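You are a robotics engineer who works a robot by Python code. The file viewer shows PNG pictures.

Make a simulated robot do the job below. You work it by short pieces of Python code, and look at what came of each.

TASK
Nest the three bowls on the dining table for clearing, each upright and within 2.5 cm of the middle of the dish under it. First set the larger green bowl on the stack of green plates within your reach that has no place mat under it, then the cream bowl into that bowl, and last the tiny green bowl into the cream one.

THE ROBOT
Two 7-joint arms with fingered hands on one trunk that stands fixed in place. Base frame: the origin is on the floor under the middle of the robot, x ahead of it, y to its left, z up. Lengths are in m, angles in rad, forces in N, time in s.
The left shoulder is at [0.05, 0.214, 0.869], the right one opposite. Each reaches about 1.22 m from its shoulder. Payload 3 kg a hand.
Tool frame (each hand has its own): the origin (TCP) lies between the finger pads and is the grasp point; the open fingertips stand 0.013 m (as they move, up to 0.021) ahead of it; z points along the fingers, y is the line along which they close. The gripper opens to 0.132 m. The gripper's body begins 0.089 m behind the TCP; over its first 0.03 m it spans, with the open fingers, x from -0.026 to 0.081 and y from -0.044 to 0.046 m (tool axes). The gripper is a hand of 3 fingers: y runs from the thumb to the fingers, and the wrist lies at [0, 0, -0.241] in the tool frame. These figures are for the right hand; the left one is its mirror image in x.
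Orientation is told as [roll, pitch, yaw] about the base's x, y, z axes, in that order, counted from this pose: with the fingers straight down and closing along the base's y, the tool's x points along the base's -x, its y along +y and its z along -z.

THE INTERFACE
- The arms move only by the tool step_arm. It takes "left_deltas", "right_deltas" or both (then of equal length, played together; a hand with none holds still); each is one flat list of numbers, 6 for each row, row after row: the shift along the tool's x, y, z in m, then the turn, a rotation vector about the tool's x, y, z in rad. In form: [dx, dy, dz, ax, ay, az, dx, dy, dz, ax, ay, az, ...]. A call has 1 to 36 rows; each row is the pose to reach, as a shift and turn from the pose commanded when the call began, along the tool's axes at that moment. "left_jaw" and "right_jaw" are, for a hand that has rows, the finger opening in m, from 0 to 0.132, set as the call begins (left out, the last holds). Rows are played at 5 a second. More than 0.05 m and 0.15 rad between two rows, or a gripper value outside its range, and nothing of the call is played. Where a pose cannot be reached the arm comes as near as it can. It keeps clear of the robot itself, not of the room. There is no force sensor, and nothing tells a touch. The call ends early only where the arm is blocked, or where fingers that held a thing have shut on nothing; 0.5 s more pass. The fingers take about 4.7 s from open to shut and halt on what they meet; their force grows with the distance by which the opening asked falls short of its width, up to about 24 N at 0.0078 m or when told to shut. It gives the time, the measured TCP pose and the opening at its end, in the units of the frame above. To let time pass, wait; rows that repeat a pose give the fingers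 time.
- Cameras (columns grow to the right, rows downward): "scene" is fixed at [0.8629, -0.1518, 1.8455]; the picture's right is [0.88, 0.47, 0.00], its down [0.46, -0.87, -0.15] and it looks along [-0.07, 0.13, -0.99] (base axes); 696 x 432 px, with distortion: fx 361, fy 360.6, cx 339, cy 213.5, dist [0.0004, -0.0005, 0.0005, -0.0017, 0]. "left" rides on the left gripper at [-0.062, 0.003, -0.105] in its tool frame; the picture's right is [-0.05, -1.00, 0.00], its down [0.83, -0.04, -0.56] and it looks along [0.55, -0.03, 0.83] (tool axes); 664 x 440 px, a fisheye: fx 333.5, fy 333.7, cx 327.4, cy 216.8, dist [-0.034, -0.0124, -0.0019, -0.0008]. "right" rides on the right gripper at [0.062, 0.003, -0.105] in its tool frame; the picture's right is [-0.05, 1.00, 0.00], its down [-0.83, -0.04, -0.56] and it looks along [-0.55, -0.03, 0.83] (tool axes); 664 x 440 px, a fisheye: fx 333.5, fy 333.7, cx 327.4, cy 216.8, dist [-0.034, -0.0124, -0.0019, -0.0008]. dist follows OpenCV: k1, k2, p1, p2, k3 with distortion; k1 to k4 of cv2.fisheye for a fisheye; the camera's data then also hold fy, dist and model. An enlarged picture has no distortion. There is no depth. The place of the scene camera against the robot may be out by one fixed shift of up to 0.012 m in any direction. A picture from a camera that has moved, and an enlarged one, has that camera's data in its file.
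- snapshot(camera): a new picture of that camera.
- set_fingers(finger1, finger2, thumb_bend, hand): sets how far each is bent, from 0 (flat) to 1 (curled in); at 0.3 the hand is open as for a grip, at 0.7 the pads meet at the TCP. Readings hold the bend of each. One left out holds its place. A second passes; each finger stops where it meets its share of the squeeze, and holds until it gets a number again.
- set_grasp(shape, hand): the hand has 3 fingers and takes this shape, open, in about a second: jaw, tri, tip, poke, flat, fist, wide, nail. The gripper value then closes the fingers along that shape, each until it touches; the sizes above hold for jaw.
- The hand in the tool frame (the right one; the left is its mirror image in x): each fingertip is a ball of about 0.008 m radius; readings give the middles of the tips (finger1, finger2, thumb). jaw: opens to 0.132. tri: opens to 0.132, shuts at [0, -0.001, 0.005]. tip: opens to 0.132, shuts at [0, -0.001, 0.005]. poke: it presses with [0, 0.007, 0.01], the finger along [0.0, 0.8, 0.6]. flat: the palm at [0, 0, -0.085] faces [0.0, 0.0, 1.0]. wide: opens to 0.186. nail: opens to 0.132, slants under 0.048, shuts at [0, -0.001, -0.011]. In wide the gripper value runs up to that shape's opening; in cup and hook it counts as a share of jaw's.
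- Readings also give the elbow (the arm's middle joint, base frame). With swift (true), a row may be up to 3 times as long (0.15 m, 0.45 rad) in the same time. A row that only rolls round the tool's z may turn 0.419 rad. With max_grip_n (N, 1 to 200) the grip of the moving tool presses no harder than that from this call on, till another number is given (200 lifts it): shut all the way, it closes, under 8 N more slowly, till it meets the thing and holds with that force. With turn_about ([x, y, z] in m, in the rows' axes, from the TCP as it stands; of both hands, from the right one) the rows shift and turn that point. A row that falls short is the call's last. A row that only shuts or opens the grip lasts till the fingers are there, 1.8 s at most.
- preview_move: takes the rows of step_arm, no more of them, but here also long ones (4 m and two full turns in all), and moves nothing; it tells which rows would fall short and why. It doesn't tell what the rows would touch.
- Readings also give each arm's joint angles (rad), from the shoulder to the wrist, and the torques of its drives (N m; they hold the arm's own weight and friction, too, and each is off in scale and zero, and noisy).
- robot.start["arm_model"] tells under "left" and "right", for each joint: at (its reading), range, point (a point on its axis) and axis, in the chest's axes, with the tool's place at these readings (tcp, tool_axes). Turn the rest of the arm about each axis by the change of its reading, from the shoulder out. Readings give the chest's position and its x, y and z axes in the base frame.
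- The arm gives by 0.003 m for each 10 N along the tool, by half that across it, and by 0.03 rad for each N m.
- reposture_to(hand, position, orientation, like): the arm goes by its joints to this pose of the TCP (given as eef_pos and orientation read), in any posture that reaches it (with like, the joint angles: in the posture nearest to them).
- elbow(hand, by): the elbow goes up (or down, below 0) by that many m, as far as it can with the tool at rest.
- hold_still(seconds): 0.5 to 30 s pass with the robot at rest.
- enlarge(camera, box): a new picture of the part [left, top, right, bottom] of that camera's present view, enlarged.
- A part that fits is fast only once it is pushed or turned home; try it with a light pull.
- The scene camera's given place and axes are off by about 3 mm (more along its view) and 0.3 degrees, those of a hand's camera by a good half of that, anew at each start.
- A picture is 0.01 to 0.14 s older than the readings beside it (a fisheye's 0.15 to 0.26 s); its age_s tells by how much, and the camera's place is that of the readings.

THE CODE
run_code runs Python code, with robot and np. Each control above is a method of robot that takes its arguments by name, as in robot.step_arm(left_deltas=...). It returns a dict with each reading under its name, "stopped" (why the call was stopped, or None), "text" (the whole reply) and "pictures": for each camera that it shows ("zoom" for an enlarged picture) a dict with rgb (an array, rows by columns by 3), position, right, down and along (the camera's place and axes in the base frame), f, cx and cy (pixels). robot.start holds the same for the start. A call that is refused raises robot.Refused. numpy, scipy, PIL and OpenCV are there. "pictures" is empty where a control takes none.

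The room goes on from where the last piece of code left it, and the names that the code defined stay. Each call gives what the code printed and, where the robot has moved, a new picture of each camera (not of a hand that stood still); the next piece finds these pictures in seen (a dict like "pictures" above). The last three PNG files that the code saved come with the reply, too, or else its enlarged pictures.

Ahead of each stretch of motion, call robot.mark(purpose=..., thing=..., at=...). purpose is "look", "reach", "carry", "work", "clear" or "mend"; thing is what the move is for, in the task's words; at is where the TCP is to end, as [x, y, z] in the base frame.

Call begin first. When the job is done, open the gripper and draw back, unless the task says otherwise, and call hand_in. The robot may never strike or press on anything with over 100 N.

Request:
begin()

```text
The code runs in /workdir/runs/start0.
time: 0.0
left_eef_pos: [0.6469, 0.1949, 1.048]
left_orientation: [0.0, -0.001, -0.065]
left_opening: 0.1321
left_shape: jaw
left_bend: [0.3, 0.3, 0.3]
left_fingertips: [[-0.0119, 0.0741, 0.0046], [0.0117, 0.0736, 0.0052], [-0.0002, -0.0749, 0.0042]]
left_joint angles: [-0.017, 0.183, -0.01, 0.262, 0.017, 0.515, 1.531]
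left_joint torques: [0.43, -11.07, 1.02, -6.04, -0.16, 0.13, -0.03]
left_elbow: [0.4043, 0.2024, 1.4016]
right_eef_pos: [0.5834, -0.3568, 1.0007]
right_orientation: [-0.001, 0.001, -0.065]
right_opening: 0.1319
right_shape: jaw
right_bend: [0.3, 0.3, 0.3]
right_fingertips: [[0.0114, 0.0743, 0.0057], [-0.0121, 0.0737, 0.0053], [0.0003, -0.0746, 0.0036]]
right_joint angles: [0.099, 0.141, 0.141, 0.347, -0.265, 0.44, -1.656]
right_joint torques: [0.16, -15.92, -2.68, -4.49, 0.08, -0.02, 0.01]
right_elbow: [0.3601, -0.321, 1.3951]
chest position: [-0.0009, 0.0002, 0.9541]
chest axes: [[1.0, 0.0, 0.0], [0.0, 1.0, 0.0], [0.0, 0.0, 1.0]]
at 0 s; pictures: scene, right, left
```

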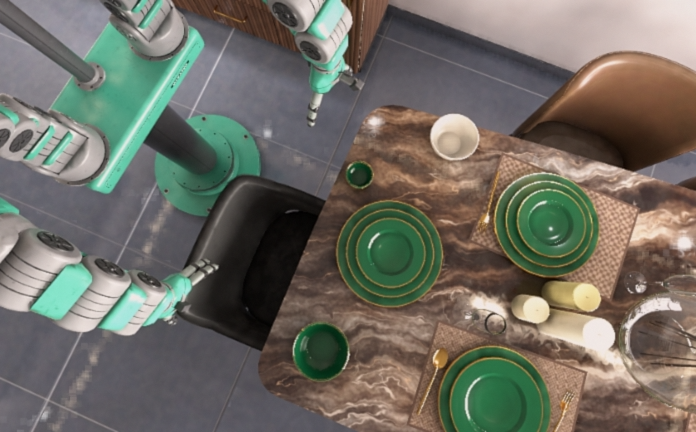

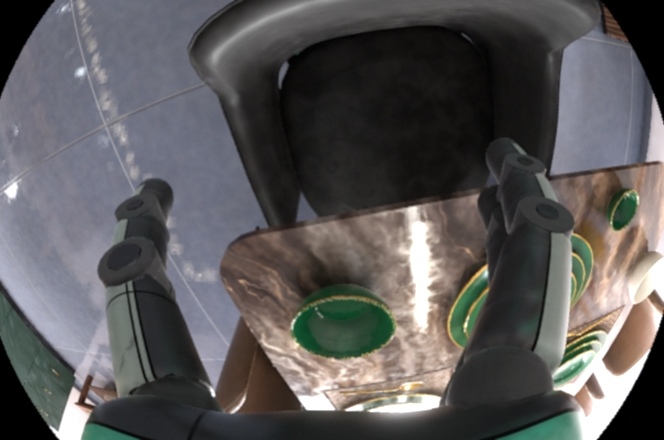

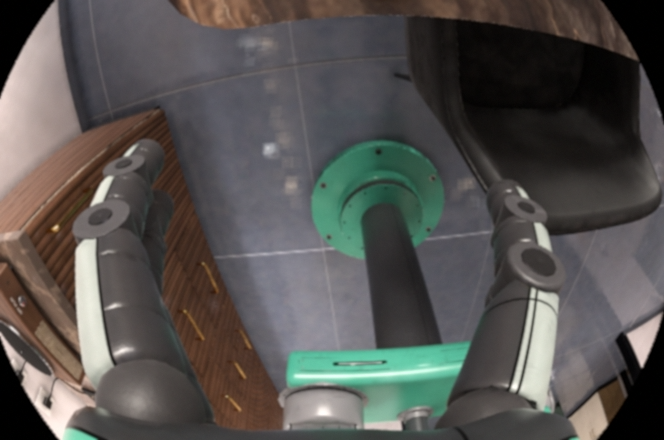

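```python
import numpy as np, cv2
from PIL import Image
print(robot.start.keys())
for k,v in robot.start['pictures'].items():
    print(k,{a:(b if a!='rgb' else b.shape) for a,b in v.items()})
print(robot.start['arm_model'])
z1=robot.enlarge(camera='scene',box=[260,90,520,400])
print(z1['text'])
p=z1['pictures']['zoom']; print({a:(b if a!='rgb' else b.shape) for a,b in p.items()})
```

```text
dict_keys(['stopped', 'text', 'time', 'left_eef_pos', 'left_orientation', 'left_opening', 'left_shape', 'left_bend', 'left_fingertips', 'left_joint angles', 'left_joint torques', 'left_elbow', 'right_eef_pos', 'right_orientation', 'right_opening', 'right_shape', 'right_bend', 'right_fingertips', 'right_joint angles', 'right_joint torques', 'right_elbow', 'chest position', 'chest axes', 'pictures', 'arm_model'])
scene {'position': array([ 0.8629, -0.1518,  1.8455]), 'right': array([0.884 , 0.4674, 0.    ]), 'down': array([ 0.4622, -0.8742, -0.149 ]), 'along': array([-0.0696,  0.1317, -0.9888]), 'f': 361.0, 'cx': 339.0, 'cy': 213.5, 'fy': 360.6, 'dist': array([ 0.0004, -0.0005,  0.0005, -0.0017,  0.    ]), 'model': 'radial', 'age_s': 0.098, 'rgb': (432, 696, 3)}
right {'position': array([ 0.5241, -0.3525,  1.1065]), 'right': array([ 1.172e-01,  9.931e-01, -9.000e-04]), 'down': array([ 0.8254, -0.0969,  0.5563]), 'along': array([ 0.5523, -0.0659, -0.8311]), 'f': 333.5, 'cx': 327.4, 'cy': 216.8, 'fy': 333.7, 'dist': array([-0.034 , -0.0124, -0.0019, -0.0008]), 'model': 'fisheye', 'age_s': 0.165, 'rgb': (440, 664, 3)}
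left {'position': array([0.7095, 0.1951, 1.1544]), 'right': array([-0.0145, -0.9999, -0.001 ]), 'down': array([-0.832 ,  0.0115,  0.5545]), 'along': array([-0.5544,  0.0089, -0.8321]), 'f': 333.5, 'cx': 327.4, 'cy': 216.8, 'fy': 333.7, 'dist': array([-0.034 , -0.0124, -0.0019, -0.0008]), 'model': 'fisheye', 'age_s': 0.233, 'rgb': (440, 664, 3)}
{'left': {'at': [-0.01676, 0.18274, -0.01012, 0.26267, 0.01728, 0.51435, 1.53118], 'range': [[-2.46091, 2.46091], [-0.41888, 0.64577], [-0.62832, 0.62832], [-0.29671, 0.64577], [-2.86234, 2.86234], [-0.68068, 0.68068], [-3.00197, 3.00197]], 'point': [[0.05, 0.2138, -0.085], [0.0908, 0.2131, 0.1453], [0.1698, 0.211, 0.2746], [0.4043, 0.2016, 0.4451], [0.48, 0.1996, 0.443], [0.6475, 0.1951, 0.3361], [0.6475, 0.1951, 0.2761]], 'axis': [[0.0, 0.0, 1.0], [0.05, 2.9996, 0.0], [-1.7066, 0.0285, 1.0424], [0.1089, 3.9979, 0.0691], [-0.9993, 0.0267, 0.0279], [0.0803, 2.9989, 0.0], [0.0, 0.0, 1.0]], 'slides': [False, False, False, False, False, False, False], 'tcp': [0.6475, 0.1951, 0.0948], 'tool_axes': [[-0.9978, 0.0663, 0.0], [0.0663, 0.9978, 0.0], [0.0, 0.0, -1.0]]}, 'right': {'at': [0.09879, 0.1419, 0.1412, 0.3468, -0.26477, 0.44052, -1.65562], 'range': [[-2.46091, 2.46091], [-0.41888, 0.64577], [-0.62832, 0.62832], [-0.29671, 0.64577], [-2.86234, 2.86234], [-0.68068, 0.68068], [-3.00197, 3.00197]], 'point': [[0.05, -0.2137, -0.085], [0.0818, -0.2169, 0.1477], [0.1427, -0.2336, 0.285], [0.3587, -0.3232, 0.4404], [0.4312, -0.3343, 0.4218], [0.5837, -0.3575, 0.2889], [0.5837, -0.3575, 0.2289]], 'axis': [[0.0, 0.0, -1.0], [0.2956, 2.9854, 0.0], [1.8125, -0.1795, -0.8262], [0.8366, 3.7776, 1.0147], [0.9581, -0.146, -0.2465], [0.4519, 2.9658, 0.0], [0.0001, 0.0, -1.0]], 'slides': [False, False, False, False, False, False, False], 'tcp': [0.5837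, -0.3575, 0.0476], 'tool_axes': [[-0.9978, 0.0664, -0.0001], [0.0664, 0.9978, 0.0], [0.0001, 0.0, -1.0]]}}
1.40 times; it has an f, cx and cy of its own
{'position': array([ 0.8629, -0.1518,  1.8455]), 'right': array([0.884 , 0.4674, 0.    ]), 'down': array([ 0.4622, -0.8742, -0.149 ]), 'along': array([-0.0696,  0.1317, -0.9888]), 'f': 504.4, 'cx': 276.2, 'cy': 173.1, 'age_s': 0.098, 'rgb': (434, 696, 3)}
at 0 s; pictures: 002_zoom.png
```

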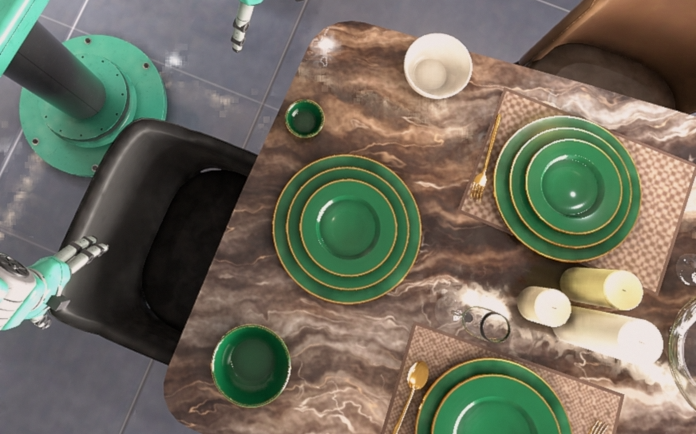

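```python
Z={}
def zoom(name,cam,box):
    r=robot.enlarge(camera=cam,box=box); p=r['pictures']['zoom']; Z[name]=p
    print(name,r['text'],{a:(b if a!='rgb' else b.shape) for a,b in p.items()})
    return p
zoom('s_green','scene',[263,316,379,388])
zoom('s_cream','scene',[397,101,513,173])
zoom('s_tiny','scene',[302,139,418,211])
```

```text
s_green 6.00 times; it has an f, cx and cy of its own {'position': array([ 0.8629, -0.1518,  1.8455]), 'right': array([0.884 , 0.4674, 0.    ]), 'down': array([ 0.4622, -0.8742, -0.149 ]), 'along': array([-0.0696,  0.1317, -0.9888]), 'f': 2165.3, 'cx': 454.9, 'cy': -614.0, 'age_s': 0.098, 'rgb': (434, 696, 3)}
s_cream 5.98 times; it has an f, cx and cy of its own {'position': array([ 0.8629, -0.1518,  1.8455]), 'right': array([0.884 , 0.4674, 0.    ]), 'down': array([ 0.4622, -0.8742, -0.149 ]), 'along': array([-0.0696,  0.1317, -0.9888]), 'f': 2157.6, 'cx': -347.1, 'cy': 675.6, 'age_s': 0.098, 'rgb': (434, 696, 3)}
s_tiny 5.99 times; it has an f, cx and cy of its own {'position': array([ 0.8629, -0.1518,  1.8455]), 'right': array([0.884 , 0.4674, 0.    ]), 'down': array([ 0.4622, -0.8742, -0.149 ]), 'along': array([-0.0696,  0.1317, -0.9888]), 'f': 2163.7, 'cx': 221.8, 'cy': 448.3, 'age_s': 0.098, 'rgb': (434, 696, 3)}
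at 0 s; pictures: 003_zoom.png, 004_zoom.png, 005_zoom.png
```

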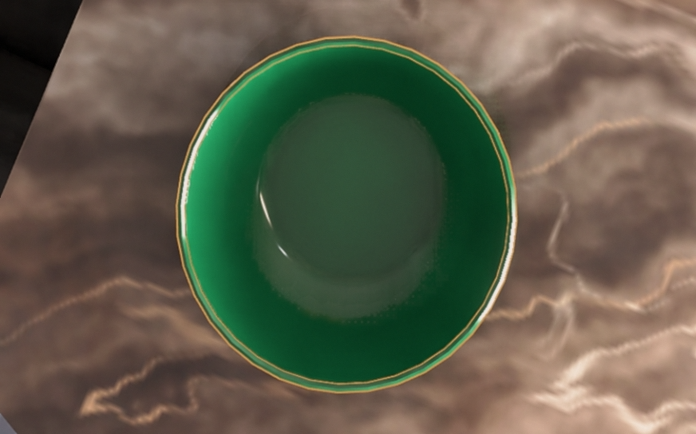

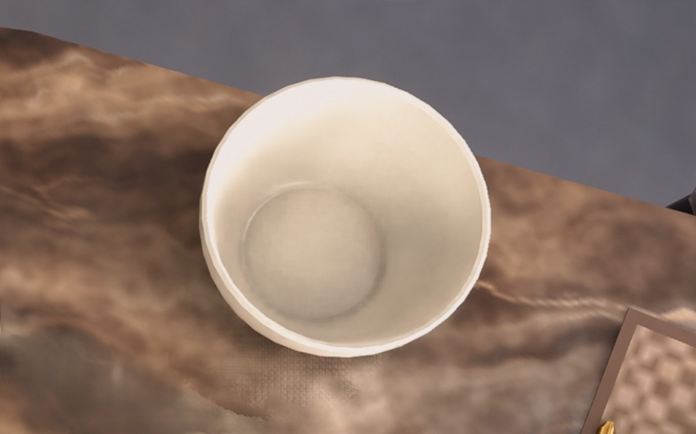

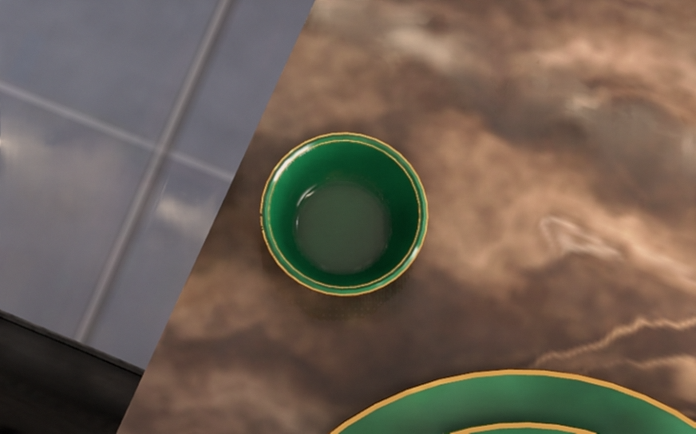

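```python
zoom('s_plates','scene',[295,193,485,313])
zoom('r_green','right',[270,270,420,370])
zoom('r_tiny','right',[570,170,664,250])
```

```text
s_plates 3.61 times; it has an f, cx and cy of its own {'position': array([ 0.8629, -0.1518,  1.8455]), 'right': array([0.884 , 0.4674, 0.    ]), 'down': array([ 0.4622, -0.8742, -0.149 ]), 'along': array([-0.0696,  0.1317, -0.9888]), 'f': 1304.1, 'cx': 163.1, 'cy': 74.1, 'age_s': 0.098, 'rgb': (434, 696, 3)}
r_green 3.97 times; it has an f, cx and cy of its own {'position': array([ 0.5241, -0.3525,  1.1065]), 'right': array([ 1.172e-01,  9.931e-01, -9.000e-04]), 'down': array([ 0.8254, -0.0969,  0.5563]), 'along': array([ 0.5523, -0.0659, -0.8311]), 'f': 1324.6, 'cx': 250.8, 'cy': -116.8, 'age_s': 0.165, 'rgb': (664, 664, 3)}
r_tiny 2.07 times; it has an f, cx and cy of its own {'position': array([ 0.5241, -0.3525,  1.1065]), 'right': array([ 1.172e-01,  9.931e-01, -9.000e-04]), 'down': array([ 0.8254, -0.0969,  0.5563]), 'along': array([ 0.5523, -0.0659, -0.8311]), 'f': 691.3, 'cx': -637.3, 'cy': 358.7, 'age_s': 0.165, 'rgb': (664, 664, 3)}
at 0 s; pictures: 006_zoom.png, 007_zoom.png, 008_zoom.png
```

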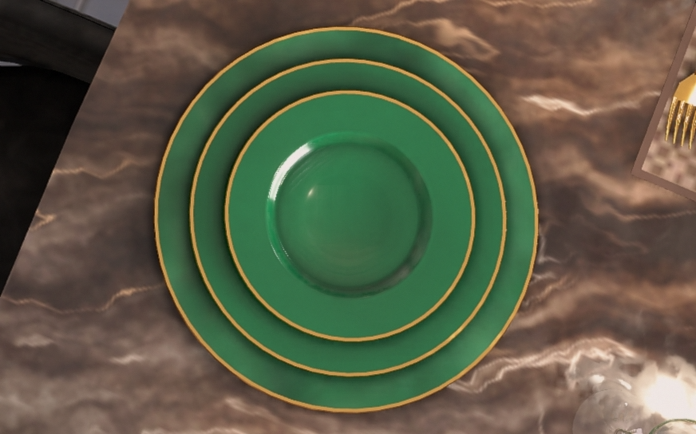

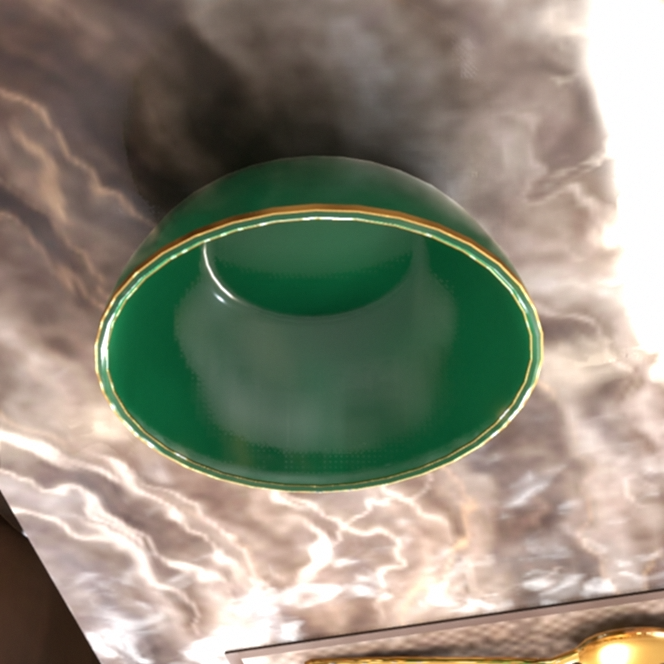

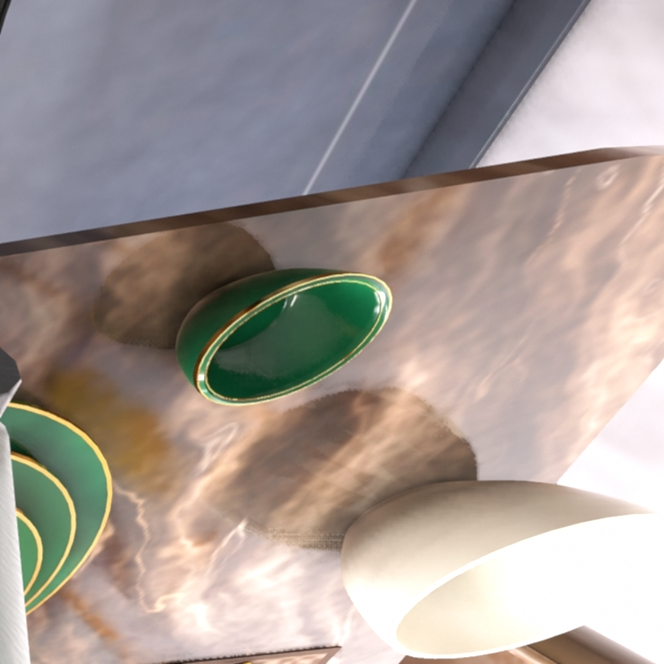

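```python
from scipy.optimize import least_squares
from scipy.spatial.transform import Rotation as Rot
def proj(c,P):
    P=np.atleast_2d(P)-c['position']
    X=np.stack([P@c['right'],P@c['down'],P@c['along']],1)
    m=c.get('model'); fy=c.get('fy',c['f'])
    if m=='fisheye':
        r=np.hypot(X[:,0],X[:,1]); th=np.arctan2(r,X[:,2]); k=c['dist']
        td=th*(1+k[0]*th**2+k[1]*th**4+k[2]*th**6+k[3]*th**8)
        x=X[:,0]/r*td; y=X[:,1]/r*td
    else:
        x=X[:,0]/X[:,2]; y=X[:,1]/X[:,2]
        if m=='radial':
            k1,k2,p1,p2,k3=c['dist']; r2=x*x+y*y; s=1+k1*r2+k2*r2**2+k3*r2**3
            x,y=x*s+2*p1*x*y+p2*(r2+2*x*x), y*s+p1*(r2+2*y*y)+2*p2*x*y
    return np.stack([c['f']*x+c['cx'],fy*y+c['cy']],1)
def ray(c,uv):
    uv=np.atleast_2d(np.array(uv,float)); m=c.get('model'); fy=c.get('fy',c['f'])
    K=np.array([[c['f'],0,c['cx']],[0,fy,c['cy']],[0,0,1.]])
    if m=='fisheye': n=cv2.fisheye.undistortPoints(uv[:,None],K,np.array(c['dist']))[:,0]
    elif m=='radial': n=cv2.undistortPoints(uv[:,None],K,np.array(c['dist']))[:,0]
    else: n=np.stack([(uv[:,0]-c['cx'])/c['f'],(uv[:,1]-c['cy'])/fy],1)
    d=n[:,:1]*c['right']+n[:,1:]*c['down']+c['along']
    return d/np.linalg.norm(d,axis=1,keepdims=True)
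def onz(c,uv,z):
    d=ray(c,uv); t=(z-c['position'][2])/d[:,2]
    return c['position']+d*t[:,None]
def tri(obs):
    A=np.zeros((3,3));b=np.zeros(3)
    for c,uv in obs:
        d=ray(c,uv)[0]; M=np.eye(3)-np.outer(d,d); A+=M; b+=M@c['position']
    P=np.linalg.solve(A,b)
    return P,[np.linalg.norm(np.cross(P-c['position'],ray(c,uv)[0])) for c,uv in obs]
def fitcirc(obs,x0):
    def res(x):
        o=[]
        for c,uv in obs:
            P=onz(c,uv,x[2]); o+=list(np.hypot(P[:,0]-x[0],P[:,1]-x[1])-x[3])
        return np.array(o)
    s=least_squares(res,x0); return s.x.round(4),np.abs(s.fun).max().round(4)
g_s=[(177,215),(517,212),(352,36),(338,393),(230,85),(468,88),(467,340),(222,333)]
g_r=[(95,360),(543,345),(320,208),(320,492),(139,440),(500,427),(152,258),(490,255)]
print('green',fitcirc([(Z['s_green'],g_s),(Z['r_green'],g_r)],[.92,-.4,.8,.08]))
t_s=[(261,213),(428,213),(345,132),(345,296),(286,155),(404,156),(404,271),(285,271)]
t_r=[(392,297),(196,378),(235,406),(350,273),(330,372),(255,308)]
print('tiny',fitcirc([(Z['s_tiny'],t_s),(Z['r_tiny'],t_r)],[.8,.1,.8,.04]))
zoom('s_mat','scene',[400,310,516,382]); zoom('r_mat','right',[310,365,440,410]); zoom('r_pl','right',[430,220,620,370])
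```

```text
green (array([ 0.9249, -0.3754,  0.8121,  0.0782]), np.float64(0.0024))
tiny (array([0.786 , 0.1242, 0.7883, 0.0422]), np.float64(0.0024))
s_mat 5.98 times; it has an f, cx and cy of its own {'position': array([ 0.8629, -0.1518,  1.8455]), 'right': array([0.884 , 0.4674, 0.    ]), 'down': array([ 0.4622, -0.8742, -0.149 ]), 'along': array([-0.0696,  0.1317, -0.9888]), 'f': 2157.6, 'cx': -365.0, 'cy': -576.2, 'age_s': 0.098, 'rgb': (434, 696, 3)}
r_mat 4.24 times; it has an f, cx and cy of its own {'position': array([ 0.5241, -0.3525,  1.1065]), 'right': array([ 1.172e-01,  9.931e-01, -9.000e-04]), 'down': array([ 0.8254, -0.0969,  0.5563]), 'along': array([ 0.5523, -0.0659, -0.8311]), 'f': 1414.1, 'cx': 84.5, 'cy': -504.7, 'age_s': 0.165, 'rgb': (664, 664, 3)}
r_pl 1.63 times; it has an f, cx and cy of its own {'position': array([ 0.5241, -0.3525,  1.1065]), 'right': array([ 1.172e-01,  9.931e-01, -9.000e-04]), 'down': array([ 0.8254, -0.0969,  0.5563]), 'along': array([ 0.5523, -0.0659, -0.8311]), 'f': 543.2, 'cx': -173.4, 'cy': 110.2, 'age_s': 0.165, 'rgb': (664, 664, 3)}
at 0 s; pictures: 009_zoom.png, 010_zoom.png, 011_zoom.png
```

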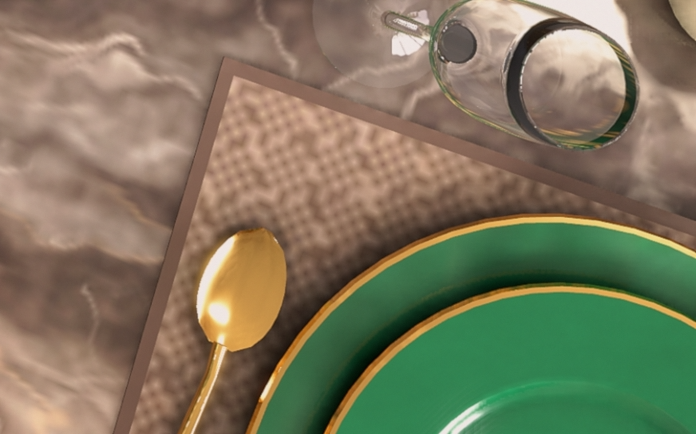

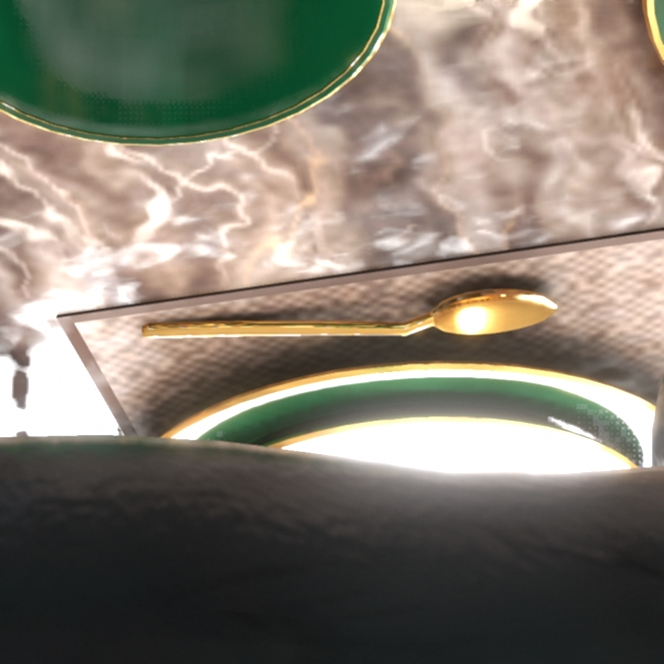

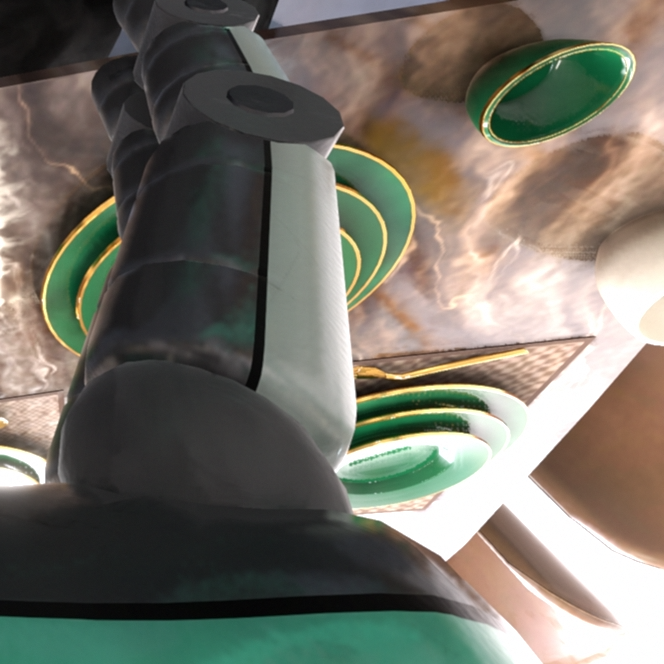

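```python
print('spoon tip',tri([(Z['s_mat'],(262,229)),(Z['r_mat'],(557,307))]))
print('mat2 corner',tri([(Z['s_cream'],(630,308)),(Z['r_pl'],(595,337))]), tri([(Z['s_cream'],(630,308)),(Z['r_tiny'],(341,648))]))
p1s=[(155,215),(538,215),(347,27),(347,412),(212,82),(483,83),(483,355),(211,355)]
p1r=[(42,295),(60,247),(112,198),(60,341),(415,215),(385,162),(345,146),(385,275)]
print('plate1',fitcirc([(Z['s_plates'],p1s),(Z['r_pl'],p1r)],[.95,0,.8,.14]))
p2s=[(190,215),(506,215),(348,59),(348,376)]
p2r=[(76,303),(92,266),(119,239),(386,235),(368,198),(340,184),(368,281)]
print('plate2',fitcirc([(Z['s_plates'],p2s),(Z['r_pl'],p2r)],[.95,0,.8,.14]))
p3s=[(225,215),(474,215),(350,90),(350,341)]
p3r=[(361,260),(352,238),(342,229),(352,288)]
print('plate3',fitcirc([(Z['s_plates'],p3s),(Z['r_pl'],p3r)],[.95,0,.8,.14]))
c_s=[(200,217),(491,217),(340,76),(345,357),(242,118),(447,120),(445,319),(243,314)]
c_r=[(397,637),(420,600),(480,562),(560,532),(630,517),(430,657),(500,652),(580,627)]
print('cream',fitcirc([(Z['s_cream'],c_s),(Z['r_tiny'],c_r)],[.95,0.3,.8,.07]))
def Rtool(rpy): return Rot.from_euler('xyz',rpy).as_matrix()@np.diag([-1,1,-1.])
S=robot.start
for h,box in (('left',[280,70,396,142]),('right',[140,240,256,312])):
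    p=zoom('s_'+h,'scene',box)
    tips=np.array(S[h+'_eef_pos'])+np.array(S[h+'_fingertips'])@Rtool(S[h+'_orientation']).T
    uv=proj(p,tips); print(h,tips,uv)
    im=p['rgb'].copy()
    for u in uv: cv2.circle(im,tuple(int(round(a)) for a in u),20,(255,0,0),1)
    Image.fromarray(im).save(h+'.png')
```

```text
spoon tip (array([ 1.23513122, -0.21234689,  0.76475367]), [np.float64(0.00022235595267870053), np.float64(0.00022235595267863176)])
mat2 corner (array([1.14711562, 0.40648457, 0.75506657]), [np.float64(0.001435377641727611), np.float64(0.0014353776417275418)]) (array([1.14699199, 0.40610386, 0.75571543]), [np.float64(0.0013689750711191105), np.float64(0.0013689750711192725)])
plate1 (array([ 0.9743, -0.0411,  0.7708,  0.1578]), np.float64(0.0029))
plate2 (array([ 0.9735, -0.0412,  0.7826,  0.1291]), np.float64(0.0024))
plate3 (array([ 0.9729, -0.0413,  0.7965,  0.1005]), np.float64(0.0017))
cream (array([0.9845, 0.3513, 0.8206, 0.071 ]), np.float64(0.0044))
s_left 5.99 times; it has an f, cx and cy of its own {'position': array([ 0.8629, -0.1518,  1.8455]), 'right': array([0.884 , 0.4674, 0.    ]), 'down': array([ 0.4622, -0.8742, -0.149 ]), 'along': array([-0.0696,  0.1317, -0.9888]), 'f': 2163.7, 'cx': 353.4, 'cy': 862.4, 'age_s': 0.098, 'rgb': (434, 696, 3)}
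left [[0.66359256 0.26807027 1.0434119 ]
 [0.64001053 0.2691042  1.0427883 ]
 [0.6422387  0.12014491 1.0438002 ]] [[403.73546148  10.09384056]
 [352.64012673 -16.85021245]
 [179.16040597 297.63761935]]
s_right 6.02 times; it has an f, cx and cy of its own {'position': array([ 0.8629, -0.1518,  1.8455]), 'right': array([0.884 , 0.4674, 0.    ]), 'down': array([ 0.4622, -0.8742, -0.149 ]), 'along': array([-0.0696,  0.1317, -0.9888]), 'f': 2174.7, 'cx': 1195.0, 'cy': -159.3, 'age_s': 0.098, 'rgb': (434, 696, 3)}
right [[ 0.57684404 -0.28192178  0.99493711]
 [ 0.60025586 -0.28404656  0.99531421]
 [ 0.5782513  -0.4312263   0.9971749 ]] [[386.53886015 119.74123672]
 [435.26326297 153.11676365]
 [183.55267654 473.42208888]]
at 0 s; pictures: left.png, right.png
```

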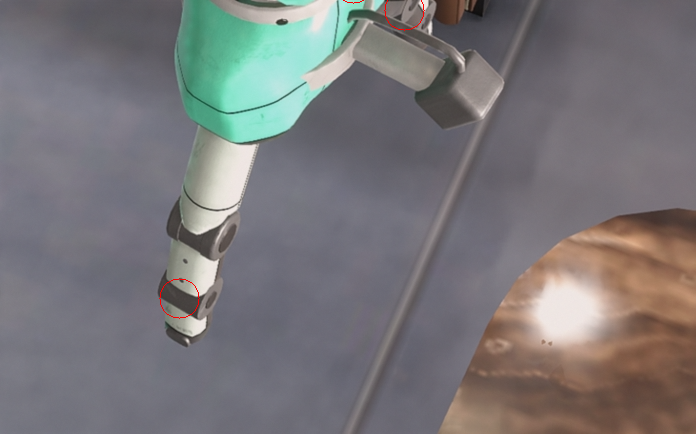

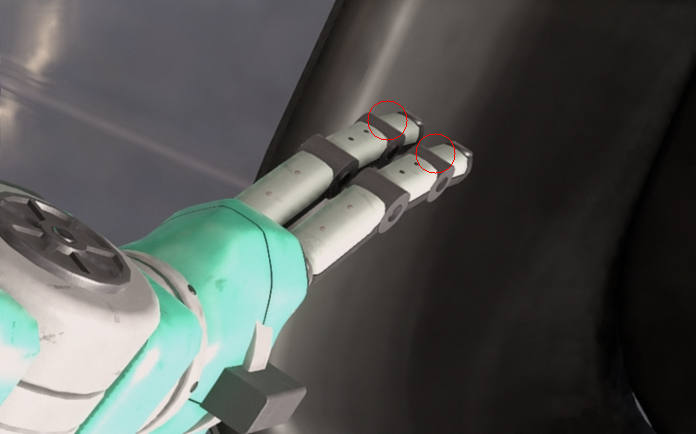

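```python
def sh(c,d): 
    c=dict(c); c['position']=c['position']+d; return c
tipsL=np.array(S['left_eef_pos'])+np.array(S['left_fingertips'])@Rtool(S['left_orientation']).T
tipsR=np.array(S['right_eef_pos'])+np.array(S['right_fingertips'])@Rtool(S['right_orientation']).T
def res(d):
    return np.r_[(proj(sh(Z['s_left'],d),tipsL[2])-[186,325]).ravel()/4,(proj(sh(Z['s_right'],d),tipsR[:2])-[[404,131],[454,163]]).ravel()/4,d/0.008]
D=least_squares(res,np.zeros(3)).x; print('shift',D)
for n,a,b in (('green',(Z['s_green'],g_s),(Z['r_green'],g_r)),('tiny',(Z['s_tiny'],t_s),(Z['r_tiny'],t_r)),('cream',(Z['s_cream'],c_s),(Z['r_tiny'],c_r)),('p1',(Z['s_plates'],p1s),(Z['r_pl'],p1r)),('p2',(Z['s_plates'],p2s),(Z['r_pl'],p2r)),('p3',(Z['s_plates'],p3s),(Z['r_pl'],p3r))):
    x0=list(onz(a[0],a[1],.8).mean(0))+[.07]
    print(n,fitcirc([(sh(a[0],D),a[1]),b],x0))
print(tri([(sh(Z['s_cream'],D),(630,308)),(Z['r_tiny'],(341,648))]))
def intool(c,uv,pos,R,x):
    d=ray(c,uv)@R; o=(c['position']-pos)@R
    return o+d*((x-o[0])/d[:,0])[:,None]
c=S['pictures']['right']; R=Rtool(S['right_orientation']); pos=np.array(S['right_eef_pos'])
print(intool(c,[(120,260),(131,207)],pos,R,0.011), intool(c,[(546,211),(524,161)],pos,R,0.022))
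cmd={h:(np.array(S[h+'_eef_pos']),Rtool(S[h+'_orientation'])) for h in ('left','right')}
def row(h,p,R):
    p0,R0=cmd[h]; return list(R0.T@(np.array(p)-p0))+list(Rot.from_matrix(R0.T@R).as_rotvec())
def pv(h,poses):
    r=robot.preview_move(**{h+'_deltas':[float(a) for p,R in poses for a in row(h,p,R)]}); return r['text']
for yaw in (0,0.3):
    R=Rtool([0,0,yaw])
    print(yaw,pv('right',[((.925,-.37,.9),R),((.925,-.37,.78),R),((.925,-.37,.9),R),((.973,-.035,.9),R),((.973,-.035,.82),R)]))
for yaw in (0,-0.3):
    R=Rtool([0,0,yaw])
    print(yaw,pv('left',[((.985,.36,.92),R),((.985,.36,.80),R),((.985,.36,.95),R),((.973,-.035,.95),R),((.973,-.035,.85),R)]))
```

```text
shift [-0.00386584  0.00282898  0.01401695]
green (array([ 0.922 , -0.3751,  0.8142,  0.0784]), np.float64(0.0018))
tiny (array([0.7838, 0.1291, 0.7868, 0.0426]), np.float64(0.0027))
cream (array([0.9849, 0.3603, 0.8185, 0.0724]), np.float64(0.0022))
p1 (array([ 0.974 , -0.0386,  0.7695,  0.1589]), np.float64(0.0036))
p2 (array([ 0.9734, -0.039 ,  0.7811,  0.1296]), np.float64(0.0019))
p3 (array([ 0.9726, -0.0388,  0.7945,  0.1006]), np.float64(0.0023))
(array([1.14978947, 0.41482572, 0.75324762]), [np.float64(0.002035428371373088), np.float64(0.0020354283713732465)])
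[[ 0.011      -0.05784114 -0.04963923]
 [ 0.011      -0.06937191 -0.0219628 ]] [[ 0.022       0.04945369 -0.05123119]
 [ 0.022       0.05871392 -0.02369659]]
0 right hand would fall short: row 1, 2, 3, 4, 5 (row 1: joint 6 at its end (1 is at the shoulder); short by 0.112 m and 0.017 rad; no clear posture reaches the last pose from here; it does with the tool turned by [0.0, -0.524, 0.0] rad about the base axes)
right fingertips at the last pose, as now bent (base frame): [[0.962, 0.038, 0.816], [0.986, 0.038, 0.816], [0.974, -0.111, 0.817]]
0.3 right hand would fall short: row 1, 2, 3, 4, 5 (row 1: joint 6 at its end (1 is at the shoulder); short by 0.112 m and 0.105 rad; no clear posture reaches the last pose from here; it does with the tool turned by [0.157, -0.506, 0.0] rad about the base axes)
right fingertips at the last pose, as now bent (base frame): [[0.941, 0.031, 0.816], [0.964, 0.038, 0.816], [0.996, -0.108, 0.817]]
0 left hand would fall short: row 1, 2, 3, 4, 5 (row 1: joint 6 at its end (1 is at the shoulder); short by 0.21 m and 0.035 rad; no clear posture reaches the last pose from here)
left fingertips at the last pose, as now bent (base frame): [[0.985, 0.039, 0.845], [0.961, 0.039, 0.845], [0.973, -0.11, 0.846]]
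-0.3 left hand would fall short: row 1, 2, 3, 4, 5 (row 1: joint 6 at its end (1 is at the shoulder); short by 0.212 m and 0.122 rad; no clear posture reaches the last pose from here)
left fingertips at the last pose, as now bent (base frame): [[1.006, 0.032, 0.845], [0.984, 0.039, 0.845], [0.951, -0.107, 0.846]]
at 0 s; pictures: scene
```

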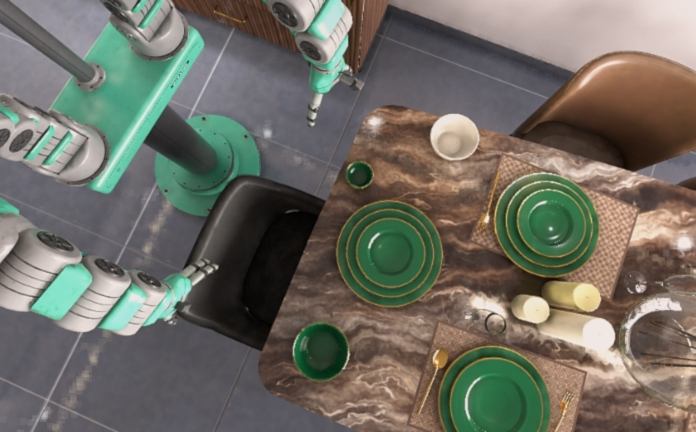

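```python
AM=S['arm_model']; CH=np.array([0,0,0.954])
def fk(h,q,pts=False):
    m=AM[h]; Rm=np.eye(3); t=np.zeros(3); P=[]
    for i in range(7):
        a=np.array(m['axis'][i]); p=np.array(m['point'][i]); P.append(Rm@p+t+CH)
        Ri=Rot.from_rotvec(a*(q[i]-m['at'][i])).as_matrix()
        t=t+Rm@(p-Ri@p); Rm=Rm@Ri
    o=(Rm@np.array(m['tcp'])+t+CH, Rm@np.array(m['tool_axes']).T)
    return o+(np.array(P),) if pts else o
def ik(h,p,R,q0=None):
    m=AM[h]; lo,hi=np.array(m['range']).T; q0=np.clip(np.array(m['at'] if q0 is None else q0),lo+1e-4,hi-1e-4)
    def r(q):
        a,b=fk(h,q); return np.r_[a-p,0.3*Rot.from_matrix(R.T@b).as_rotvec(),0.002*(q-q0)]
    s=least_squares(r,q0,bounds=(lo,hi)); return s.x.round(3),round(float(np.linalg.norm(s.fun[:6])),4)
for h,p in (('right',(.922,-.375,.79)),('right',(.922,-.375,.88)),('right',(.973,-.039,.82)),('right',(.973,-.039,.92)),('left',(.985,.36,.80)),('left',(.985,.36,.93)),('left',(.973,-.039,.85)),('left',(.973,-.039,.94)),('left',(.784,.129,.775)),('right',(.784,.129,.775))):
    sy=.214 if h=='left' else -.214; yaw=np.arctan2(p[1]-sy,p[0]-.05)
    for t in range(0,80,2):
        q,e=ik(h,np.array(p),Rtool([0,-np.radians(t),yaw]))
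        if e<0.0006: print(h,p,'yaw',round(yaw,2),'tilt',t,q); break
```

```text
right (0.922, -0.375, 0.79) yaw -0.18 tilt 48 [ 0.114  0.479  0.038  0.008 -0.002  0.278 -1.581]
right (0.922, -0.375, 0.88) yaw -0.18 tilt 44 [ 0.061  0.409  0.078  0.044 -0.024  0.322 -1.611]
right (0.973, -0.039, 0.92) yaw 0.19 tilt 66 [-0.215  0.449  0.008  0.004 -0.023  0.209 -1.55 ]
left (0.985, 0.36, 0.93) yaw 0.15 tilt 60 [0.084 0.443 0.054 0.    0.025 0.255 1.513]
left (0.973, -0.039, 0.94) yaw -0.27 tilt 66 [-0.195  0.449 -0.054  0.    -0.035  0.214  1.634]
left (0.784, 0.129, 0.775) yaw -0.12 tilt 2 [-0.073  0.444 -0.029  0.032  0.013  0.549  1.586]
right (0.784, 0.129, 0.775) yaw 0.44 tilt 24 [-0.347  0.446 -0.075  0.029  0.009  0.422 -1.507]
at 0 s; pictures: none, as the robot has not moved
```

```python
print(pv('right',[((.7,-.36,.95),Rtool([0,-.2,0]))]))
for h,p in (('right',(.922,-.375,.79)),('right',(.922,-.375,.88)),('right',(.973,-.039,.82)),('right',(.973,-.039,.92)),('right',(.897,-.055,.83)),('left',(.985,.36,.80)),('left',(.985,.36,.93)),('left',(.973,-.039,.85)),('left',(.973,-.039,.94)),('left',(.905,-.02,.85)),('left',(.935,-.03,.84)),('left',(.784,.129,.775)),('right',(.784,.129,.775))):
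    sy=.214 if h=='left' else -.214; yaw=np.arctan2(p[1]-sy,p[0]-.05)
    lo,hi=-1,63
    while hi-lo>1:
        t=(lo+hi)//2
        if 'fall short' in pv(h,[(p,Rtool([0,-np.radians(t),yaw]))]): lo=t
        else: hi=t
    print(h,p,round(yaw,2),hi)
```

```text
every row is in reach
right fingertips at the last pose, as now bent (base frame): [[0.69, -0.287, 0.944], [0.713, -0.287, 0.948], [0.701, -0.436, 0.947]]
right (0.922, -0.375, 0.79) -0.18 15
right (0.922, -0.375, 0.88) -0.18 18
right (0.973, -0.039, 0.82) 0.19 27
right (0.973, -0.039, 0.92) 0.19 29
right (0.897, -0.055, 0.83) 0.19 11
left (0.985, 0.36, 0.8) 0.15 28
left (0.985, 0.36, 0.93) 0.15 32
left (0.973, -0.039, 0.85) -0.27 31
left (0.973, -0.039, 0.94) -0.27 35
left (0.905, -0.02, 0.85) -0.27 17
left (0.935, -0.03, 0.84) -0.27 23
left (0.784, 0.129, 0.775) -0.12 0
right (0.784, 0.129, 0.775) 0.44 0
at 0 s; pictures: scene
```

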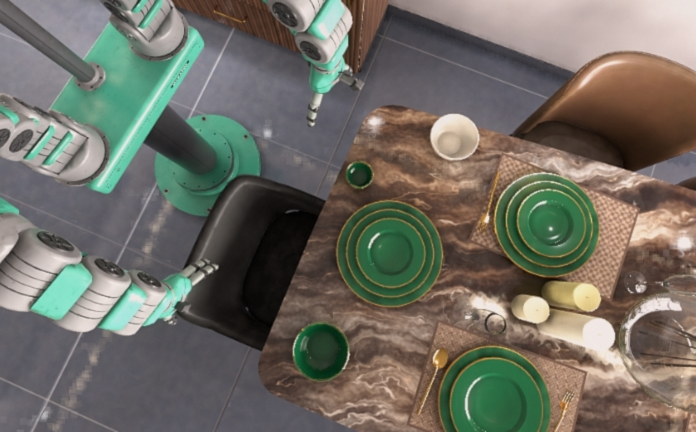

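```python
zoom('r_cream','right',[615,240,664,310])
def prof(c,uv,ctr,zs):
    return [(round(z,3),round(float(np.linalg.norm(onz(c,uv,z)[:,:2]-ctr,axis=1).min()),4)) for z in zs]
def dens(uv,n=10):
    uv=np.array(uv,float); return np.concatenate([np.linspace(a,b,n) for a,b in zip(uv[:-1],uv[1:])])
gs=[(100,320),(116,283),(135,252),(160,222),(195,193),(235,172),(280,159),(320,155),(365,160),(410,175),(450,198),(482,228),(508,262),(527,295)]
print('green',prof(Z['r_green'],dens(gs),[.922,-.3751],np.arange(.745,.816,.005)))
ts=[(193,385),(180,366),(176,345),(181,322),(196,303),(220,288),(260,274),(300,268),(340,270)]
print('tiny',prof(Z['r_tiny'],dens(ts),[.7838,.1291],np.arange(.745,.79,.005)))
cs=[(395,650),(368,626),(349,598),(341,568),(346,538),(364,514),(395,495),(435,484),(490,480),(550,484),(600,494),(650,510)]
print('cream',prof(Z['r_tiny'],dens(cs),[.9849,.3603],np.arange(.745,.825,.005)))
for n in ('s_cream','r_tiny'):
    Image.fromarray(Z[n]['rgb']).resize((Z[n]['rgb'].shape[1]*2,Z[n]['rgb'].shape[0]*2),Image.LANCZOS).save(n+'.png')
Image.fromarray(Z['r_cream']['rgb']).save('r_cream.png')
```

```text
r_cream 0.97 times; it has an f, cx and cy of its own {'position': array([ 0.5241, -0.3525,  1.1065]), 'right': array([ 1.172e-01,  9.931e-01, -9.000e-04]), 'down': array([ 0.8254, -0.0969,  0.5563]), 'along': array([ 0.5523, -0.0659, -0.8311]), 'f': 324.9, 'cx': -32.9, 'cy': -32.9, 'age_s': 0.165, 'rgb': (664, 664, 3)}
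green [(np.float64(0.745), 0.0308), (np.float64(0.75), 0.0359), (np.float64(0.755), 0.041), (np.float64(0.76), 0.046), (np.float64(0.765), 0.0511), (np.float64(0.77), 0.056), (np.float64(0.775), 0.0605), (np.float64(0.78), 0.0642), (np.float64(0.785), 0.0671), (np.float64(0.79), 0.0696), (np.float64(0.795), 0.0714), (np.float64(0.8), 0.0733), (np.float64(0.805), 0.0747), (np.float64(0.81), 0.076), (np.float64(0.815), 0.0774)]
tiny [(np.float64(0.745), 0.0097), (np.float64(0.75), 0.0166), (np.float64(0.755), 0.0223), (np.float64(0.76), 0.0279), (np.float64(0.765), 0.0317), (np.float64(0.77), 0.0349), (np.float64(0.775), 0.037), (np.float64(0.78), 0.0391), (np.float64(0.785), 0.042), (np.float64(0.79), 0.0462)]
cream [(np.float64(0.745), 0.0191), (np.float64(0.75), 0.029), (np.float64(0.755), 0.0362), (np.float64(0.76), 0.0421), (np.float64(0.765), 0.0474), (np.float64(0.77), 0.0512), (np.float64(0.775), 0.055), (np.float64(0.78), 0.0583), (np.float64(0.785), 0.0605), (np.float64(0.79), 0.0628), (np.float64(0.795), 0.0642), (np.float64(0.8), 0.0654), (np.float64(0.805), 0.0665), (np.float64(0.81), 0.0678), (np.float64(0.815), 0.0715), (np.float64(0.82), 0.0762)]
at 0 s; pictures: s_cream.png, r_tiny.png, r_cream.png
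```

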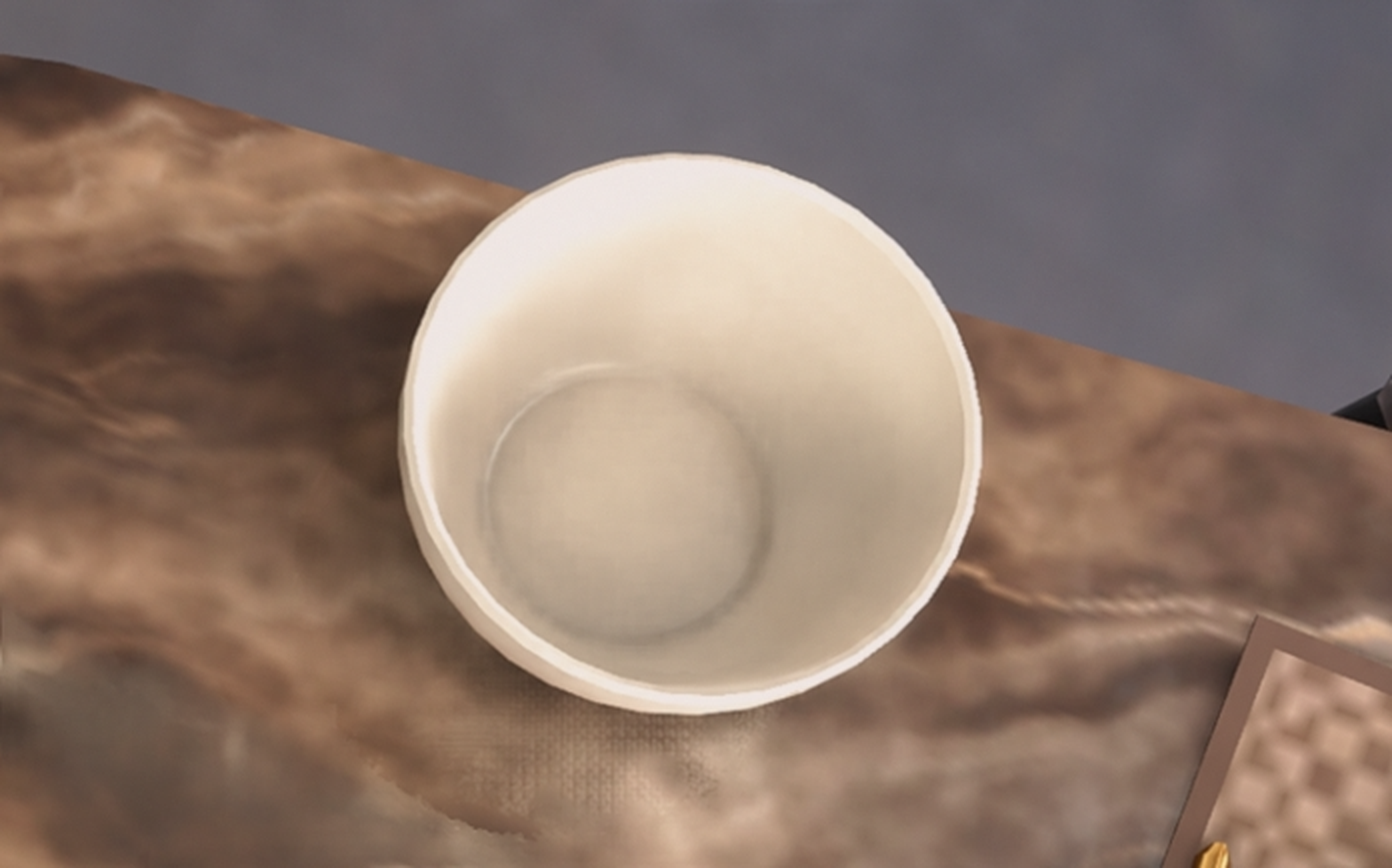

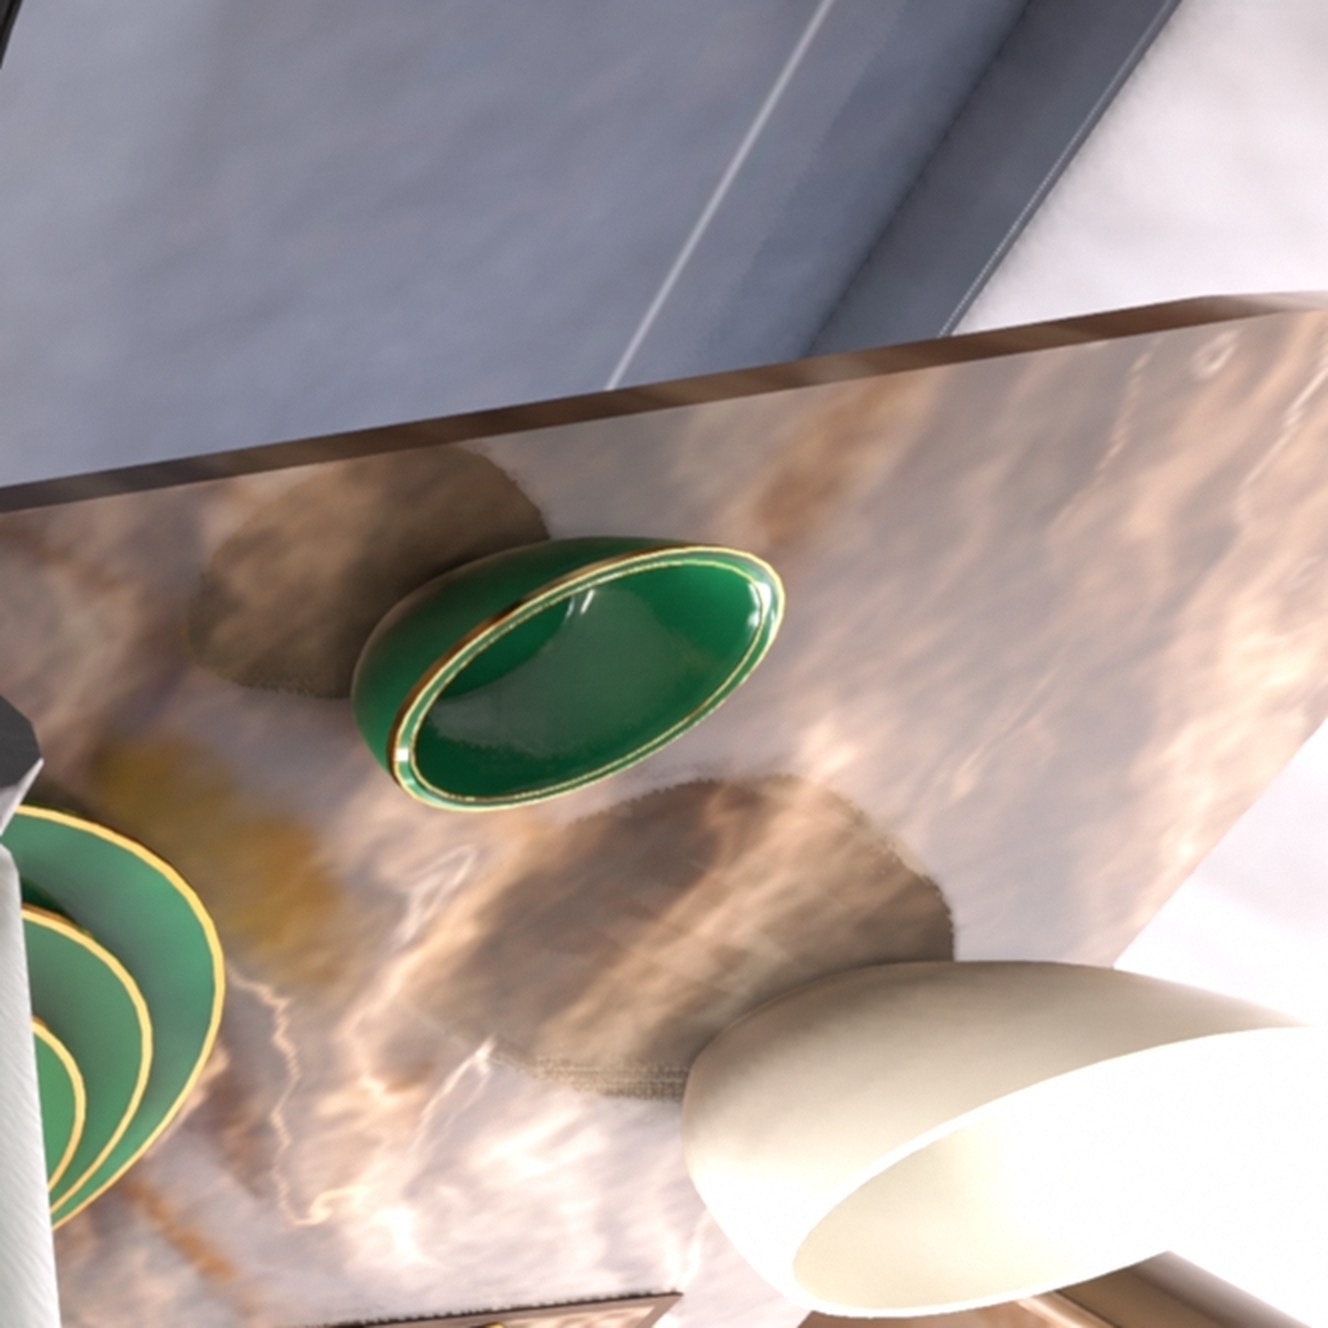

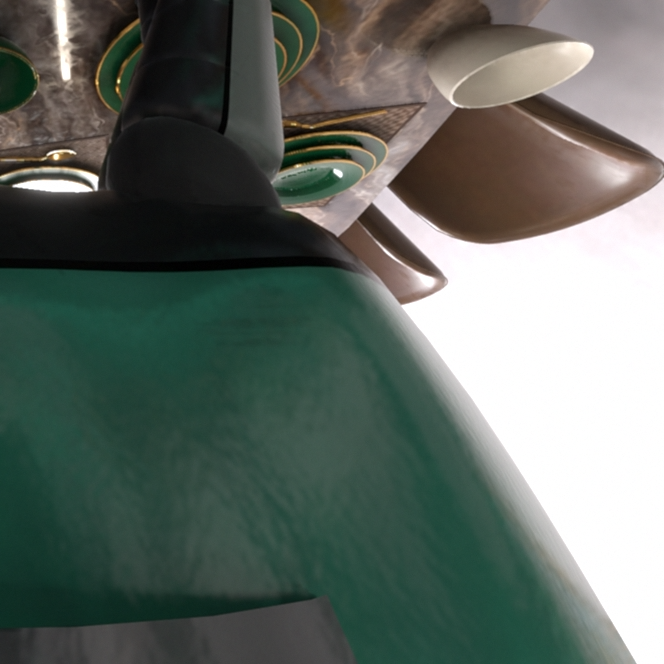

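```python
zoom('r_thumb','right',[70,160,240,420]); zoom('r_fing','right',[440,120,600,400]); zoom('l_thumb','left',[440,160,600,420])
```

```text
r_thumb 1.55 times; it has an f, cx and cy of its own {'position': array([ 0.5241, -0.3525,  1.1065]), 'right': array([ 1.172e-01,  9.931e-01, -9.000e-04]), 'down': array([ 0.8254, -0.0969,  0.5563]), 'along': array([ 0.5523, -0.0659, -0.8311]), 'f': 517.5, 'cx': 748.4, 'cy': 117.8, 'age_s': 0.165, 'rgb': (664, 664, 3)}
r_fing 1.45 times; it has an f, cx and cy of its own {'position': array([ 0.5241, -0.3525,  1.1065]), 'right': array([ 1.172e-01,  9.931e-01, -9.000e-04]), 'down': array([ 0.8254, -0.0969,  0.5563]), 'along': array([ 0.5523, -0.0659, -0.8311]), 'f': 482.4, 'cx': -96.4, 'cy': 203.5, 'age_s': 0.165, 'rgb': (664, 664, 3)}
l_thumb 1.45 times; it has an f, cx and cy of its own {'position': array([0.7095, 0.1951, 1.1544]), 'right': array([-0.0145, -0.9999, -0.001 ]), 'down': array([-0.832 ,  0.0115,  0.5545]), 'along': array([-0.5544,  0.0089, -0.8321]), 'f': 483.0, 'cx': -122.6, 'cy': 115.1, 'age_s': 0.233, 'rgb': (664, 664, 3)}
at 0 s; pictures: 100_zoom.png, 101_zoom.png, 102_zoom.png
```

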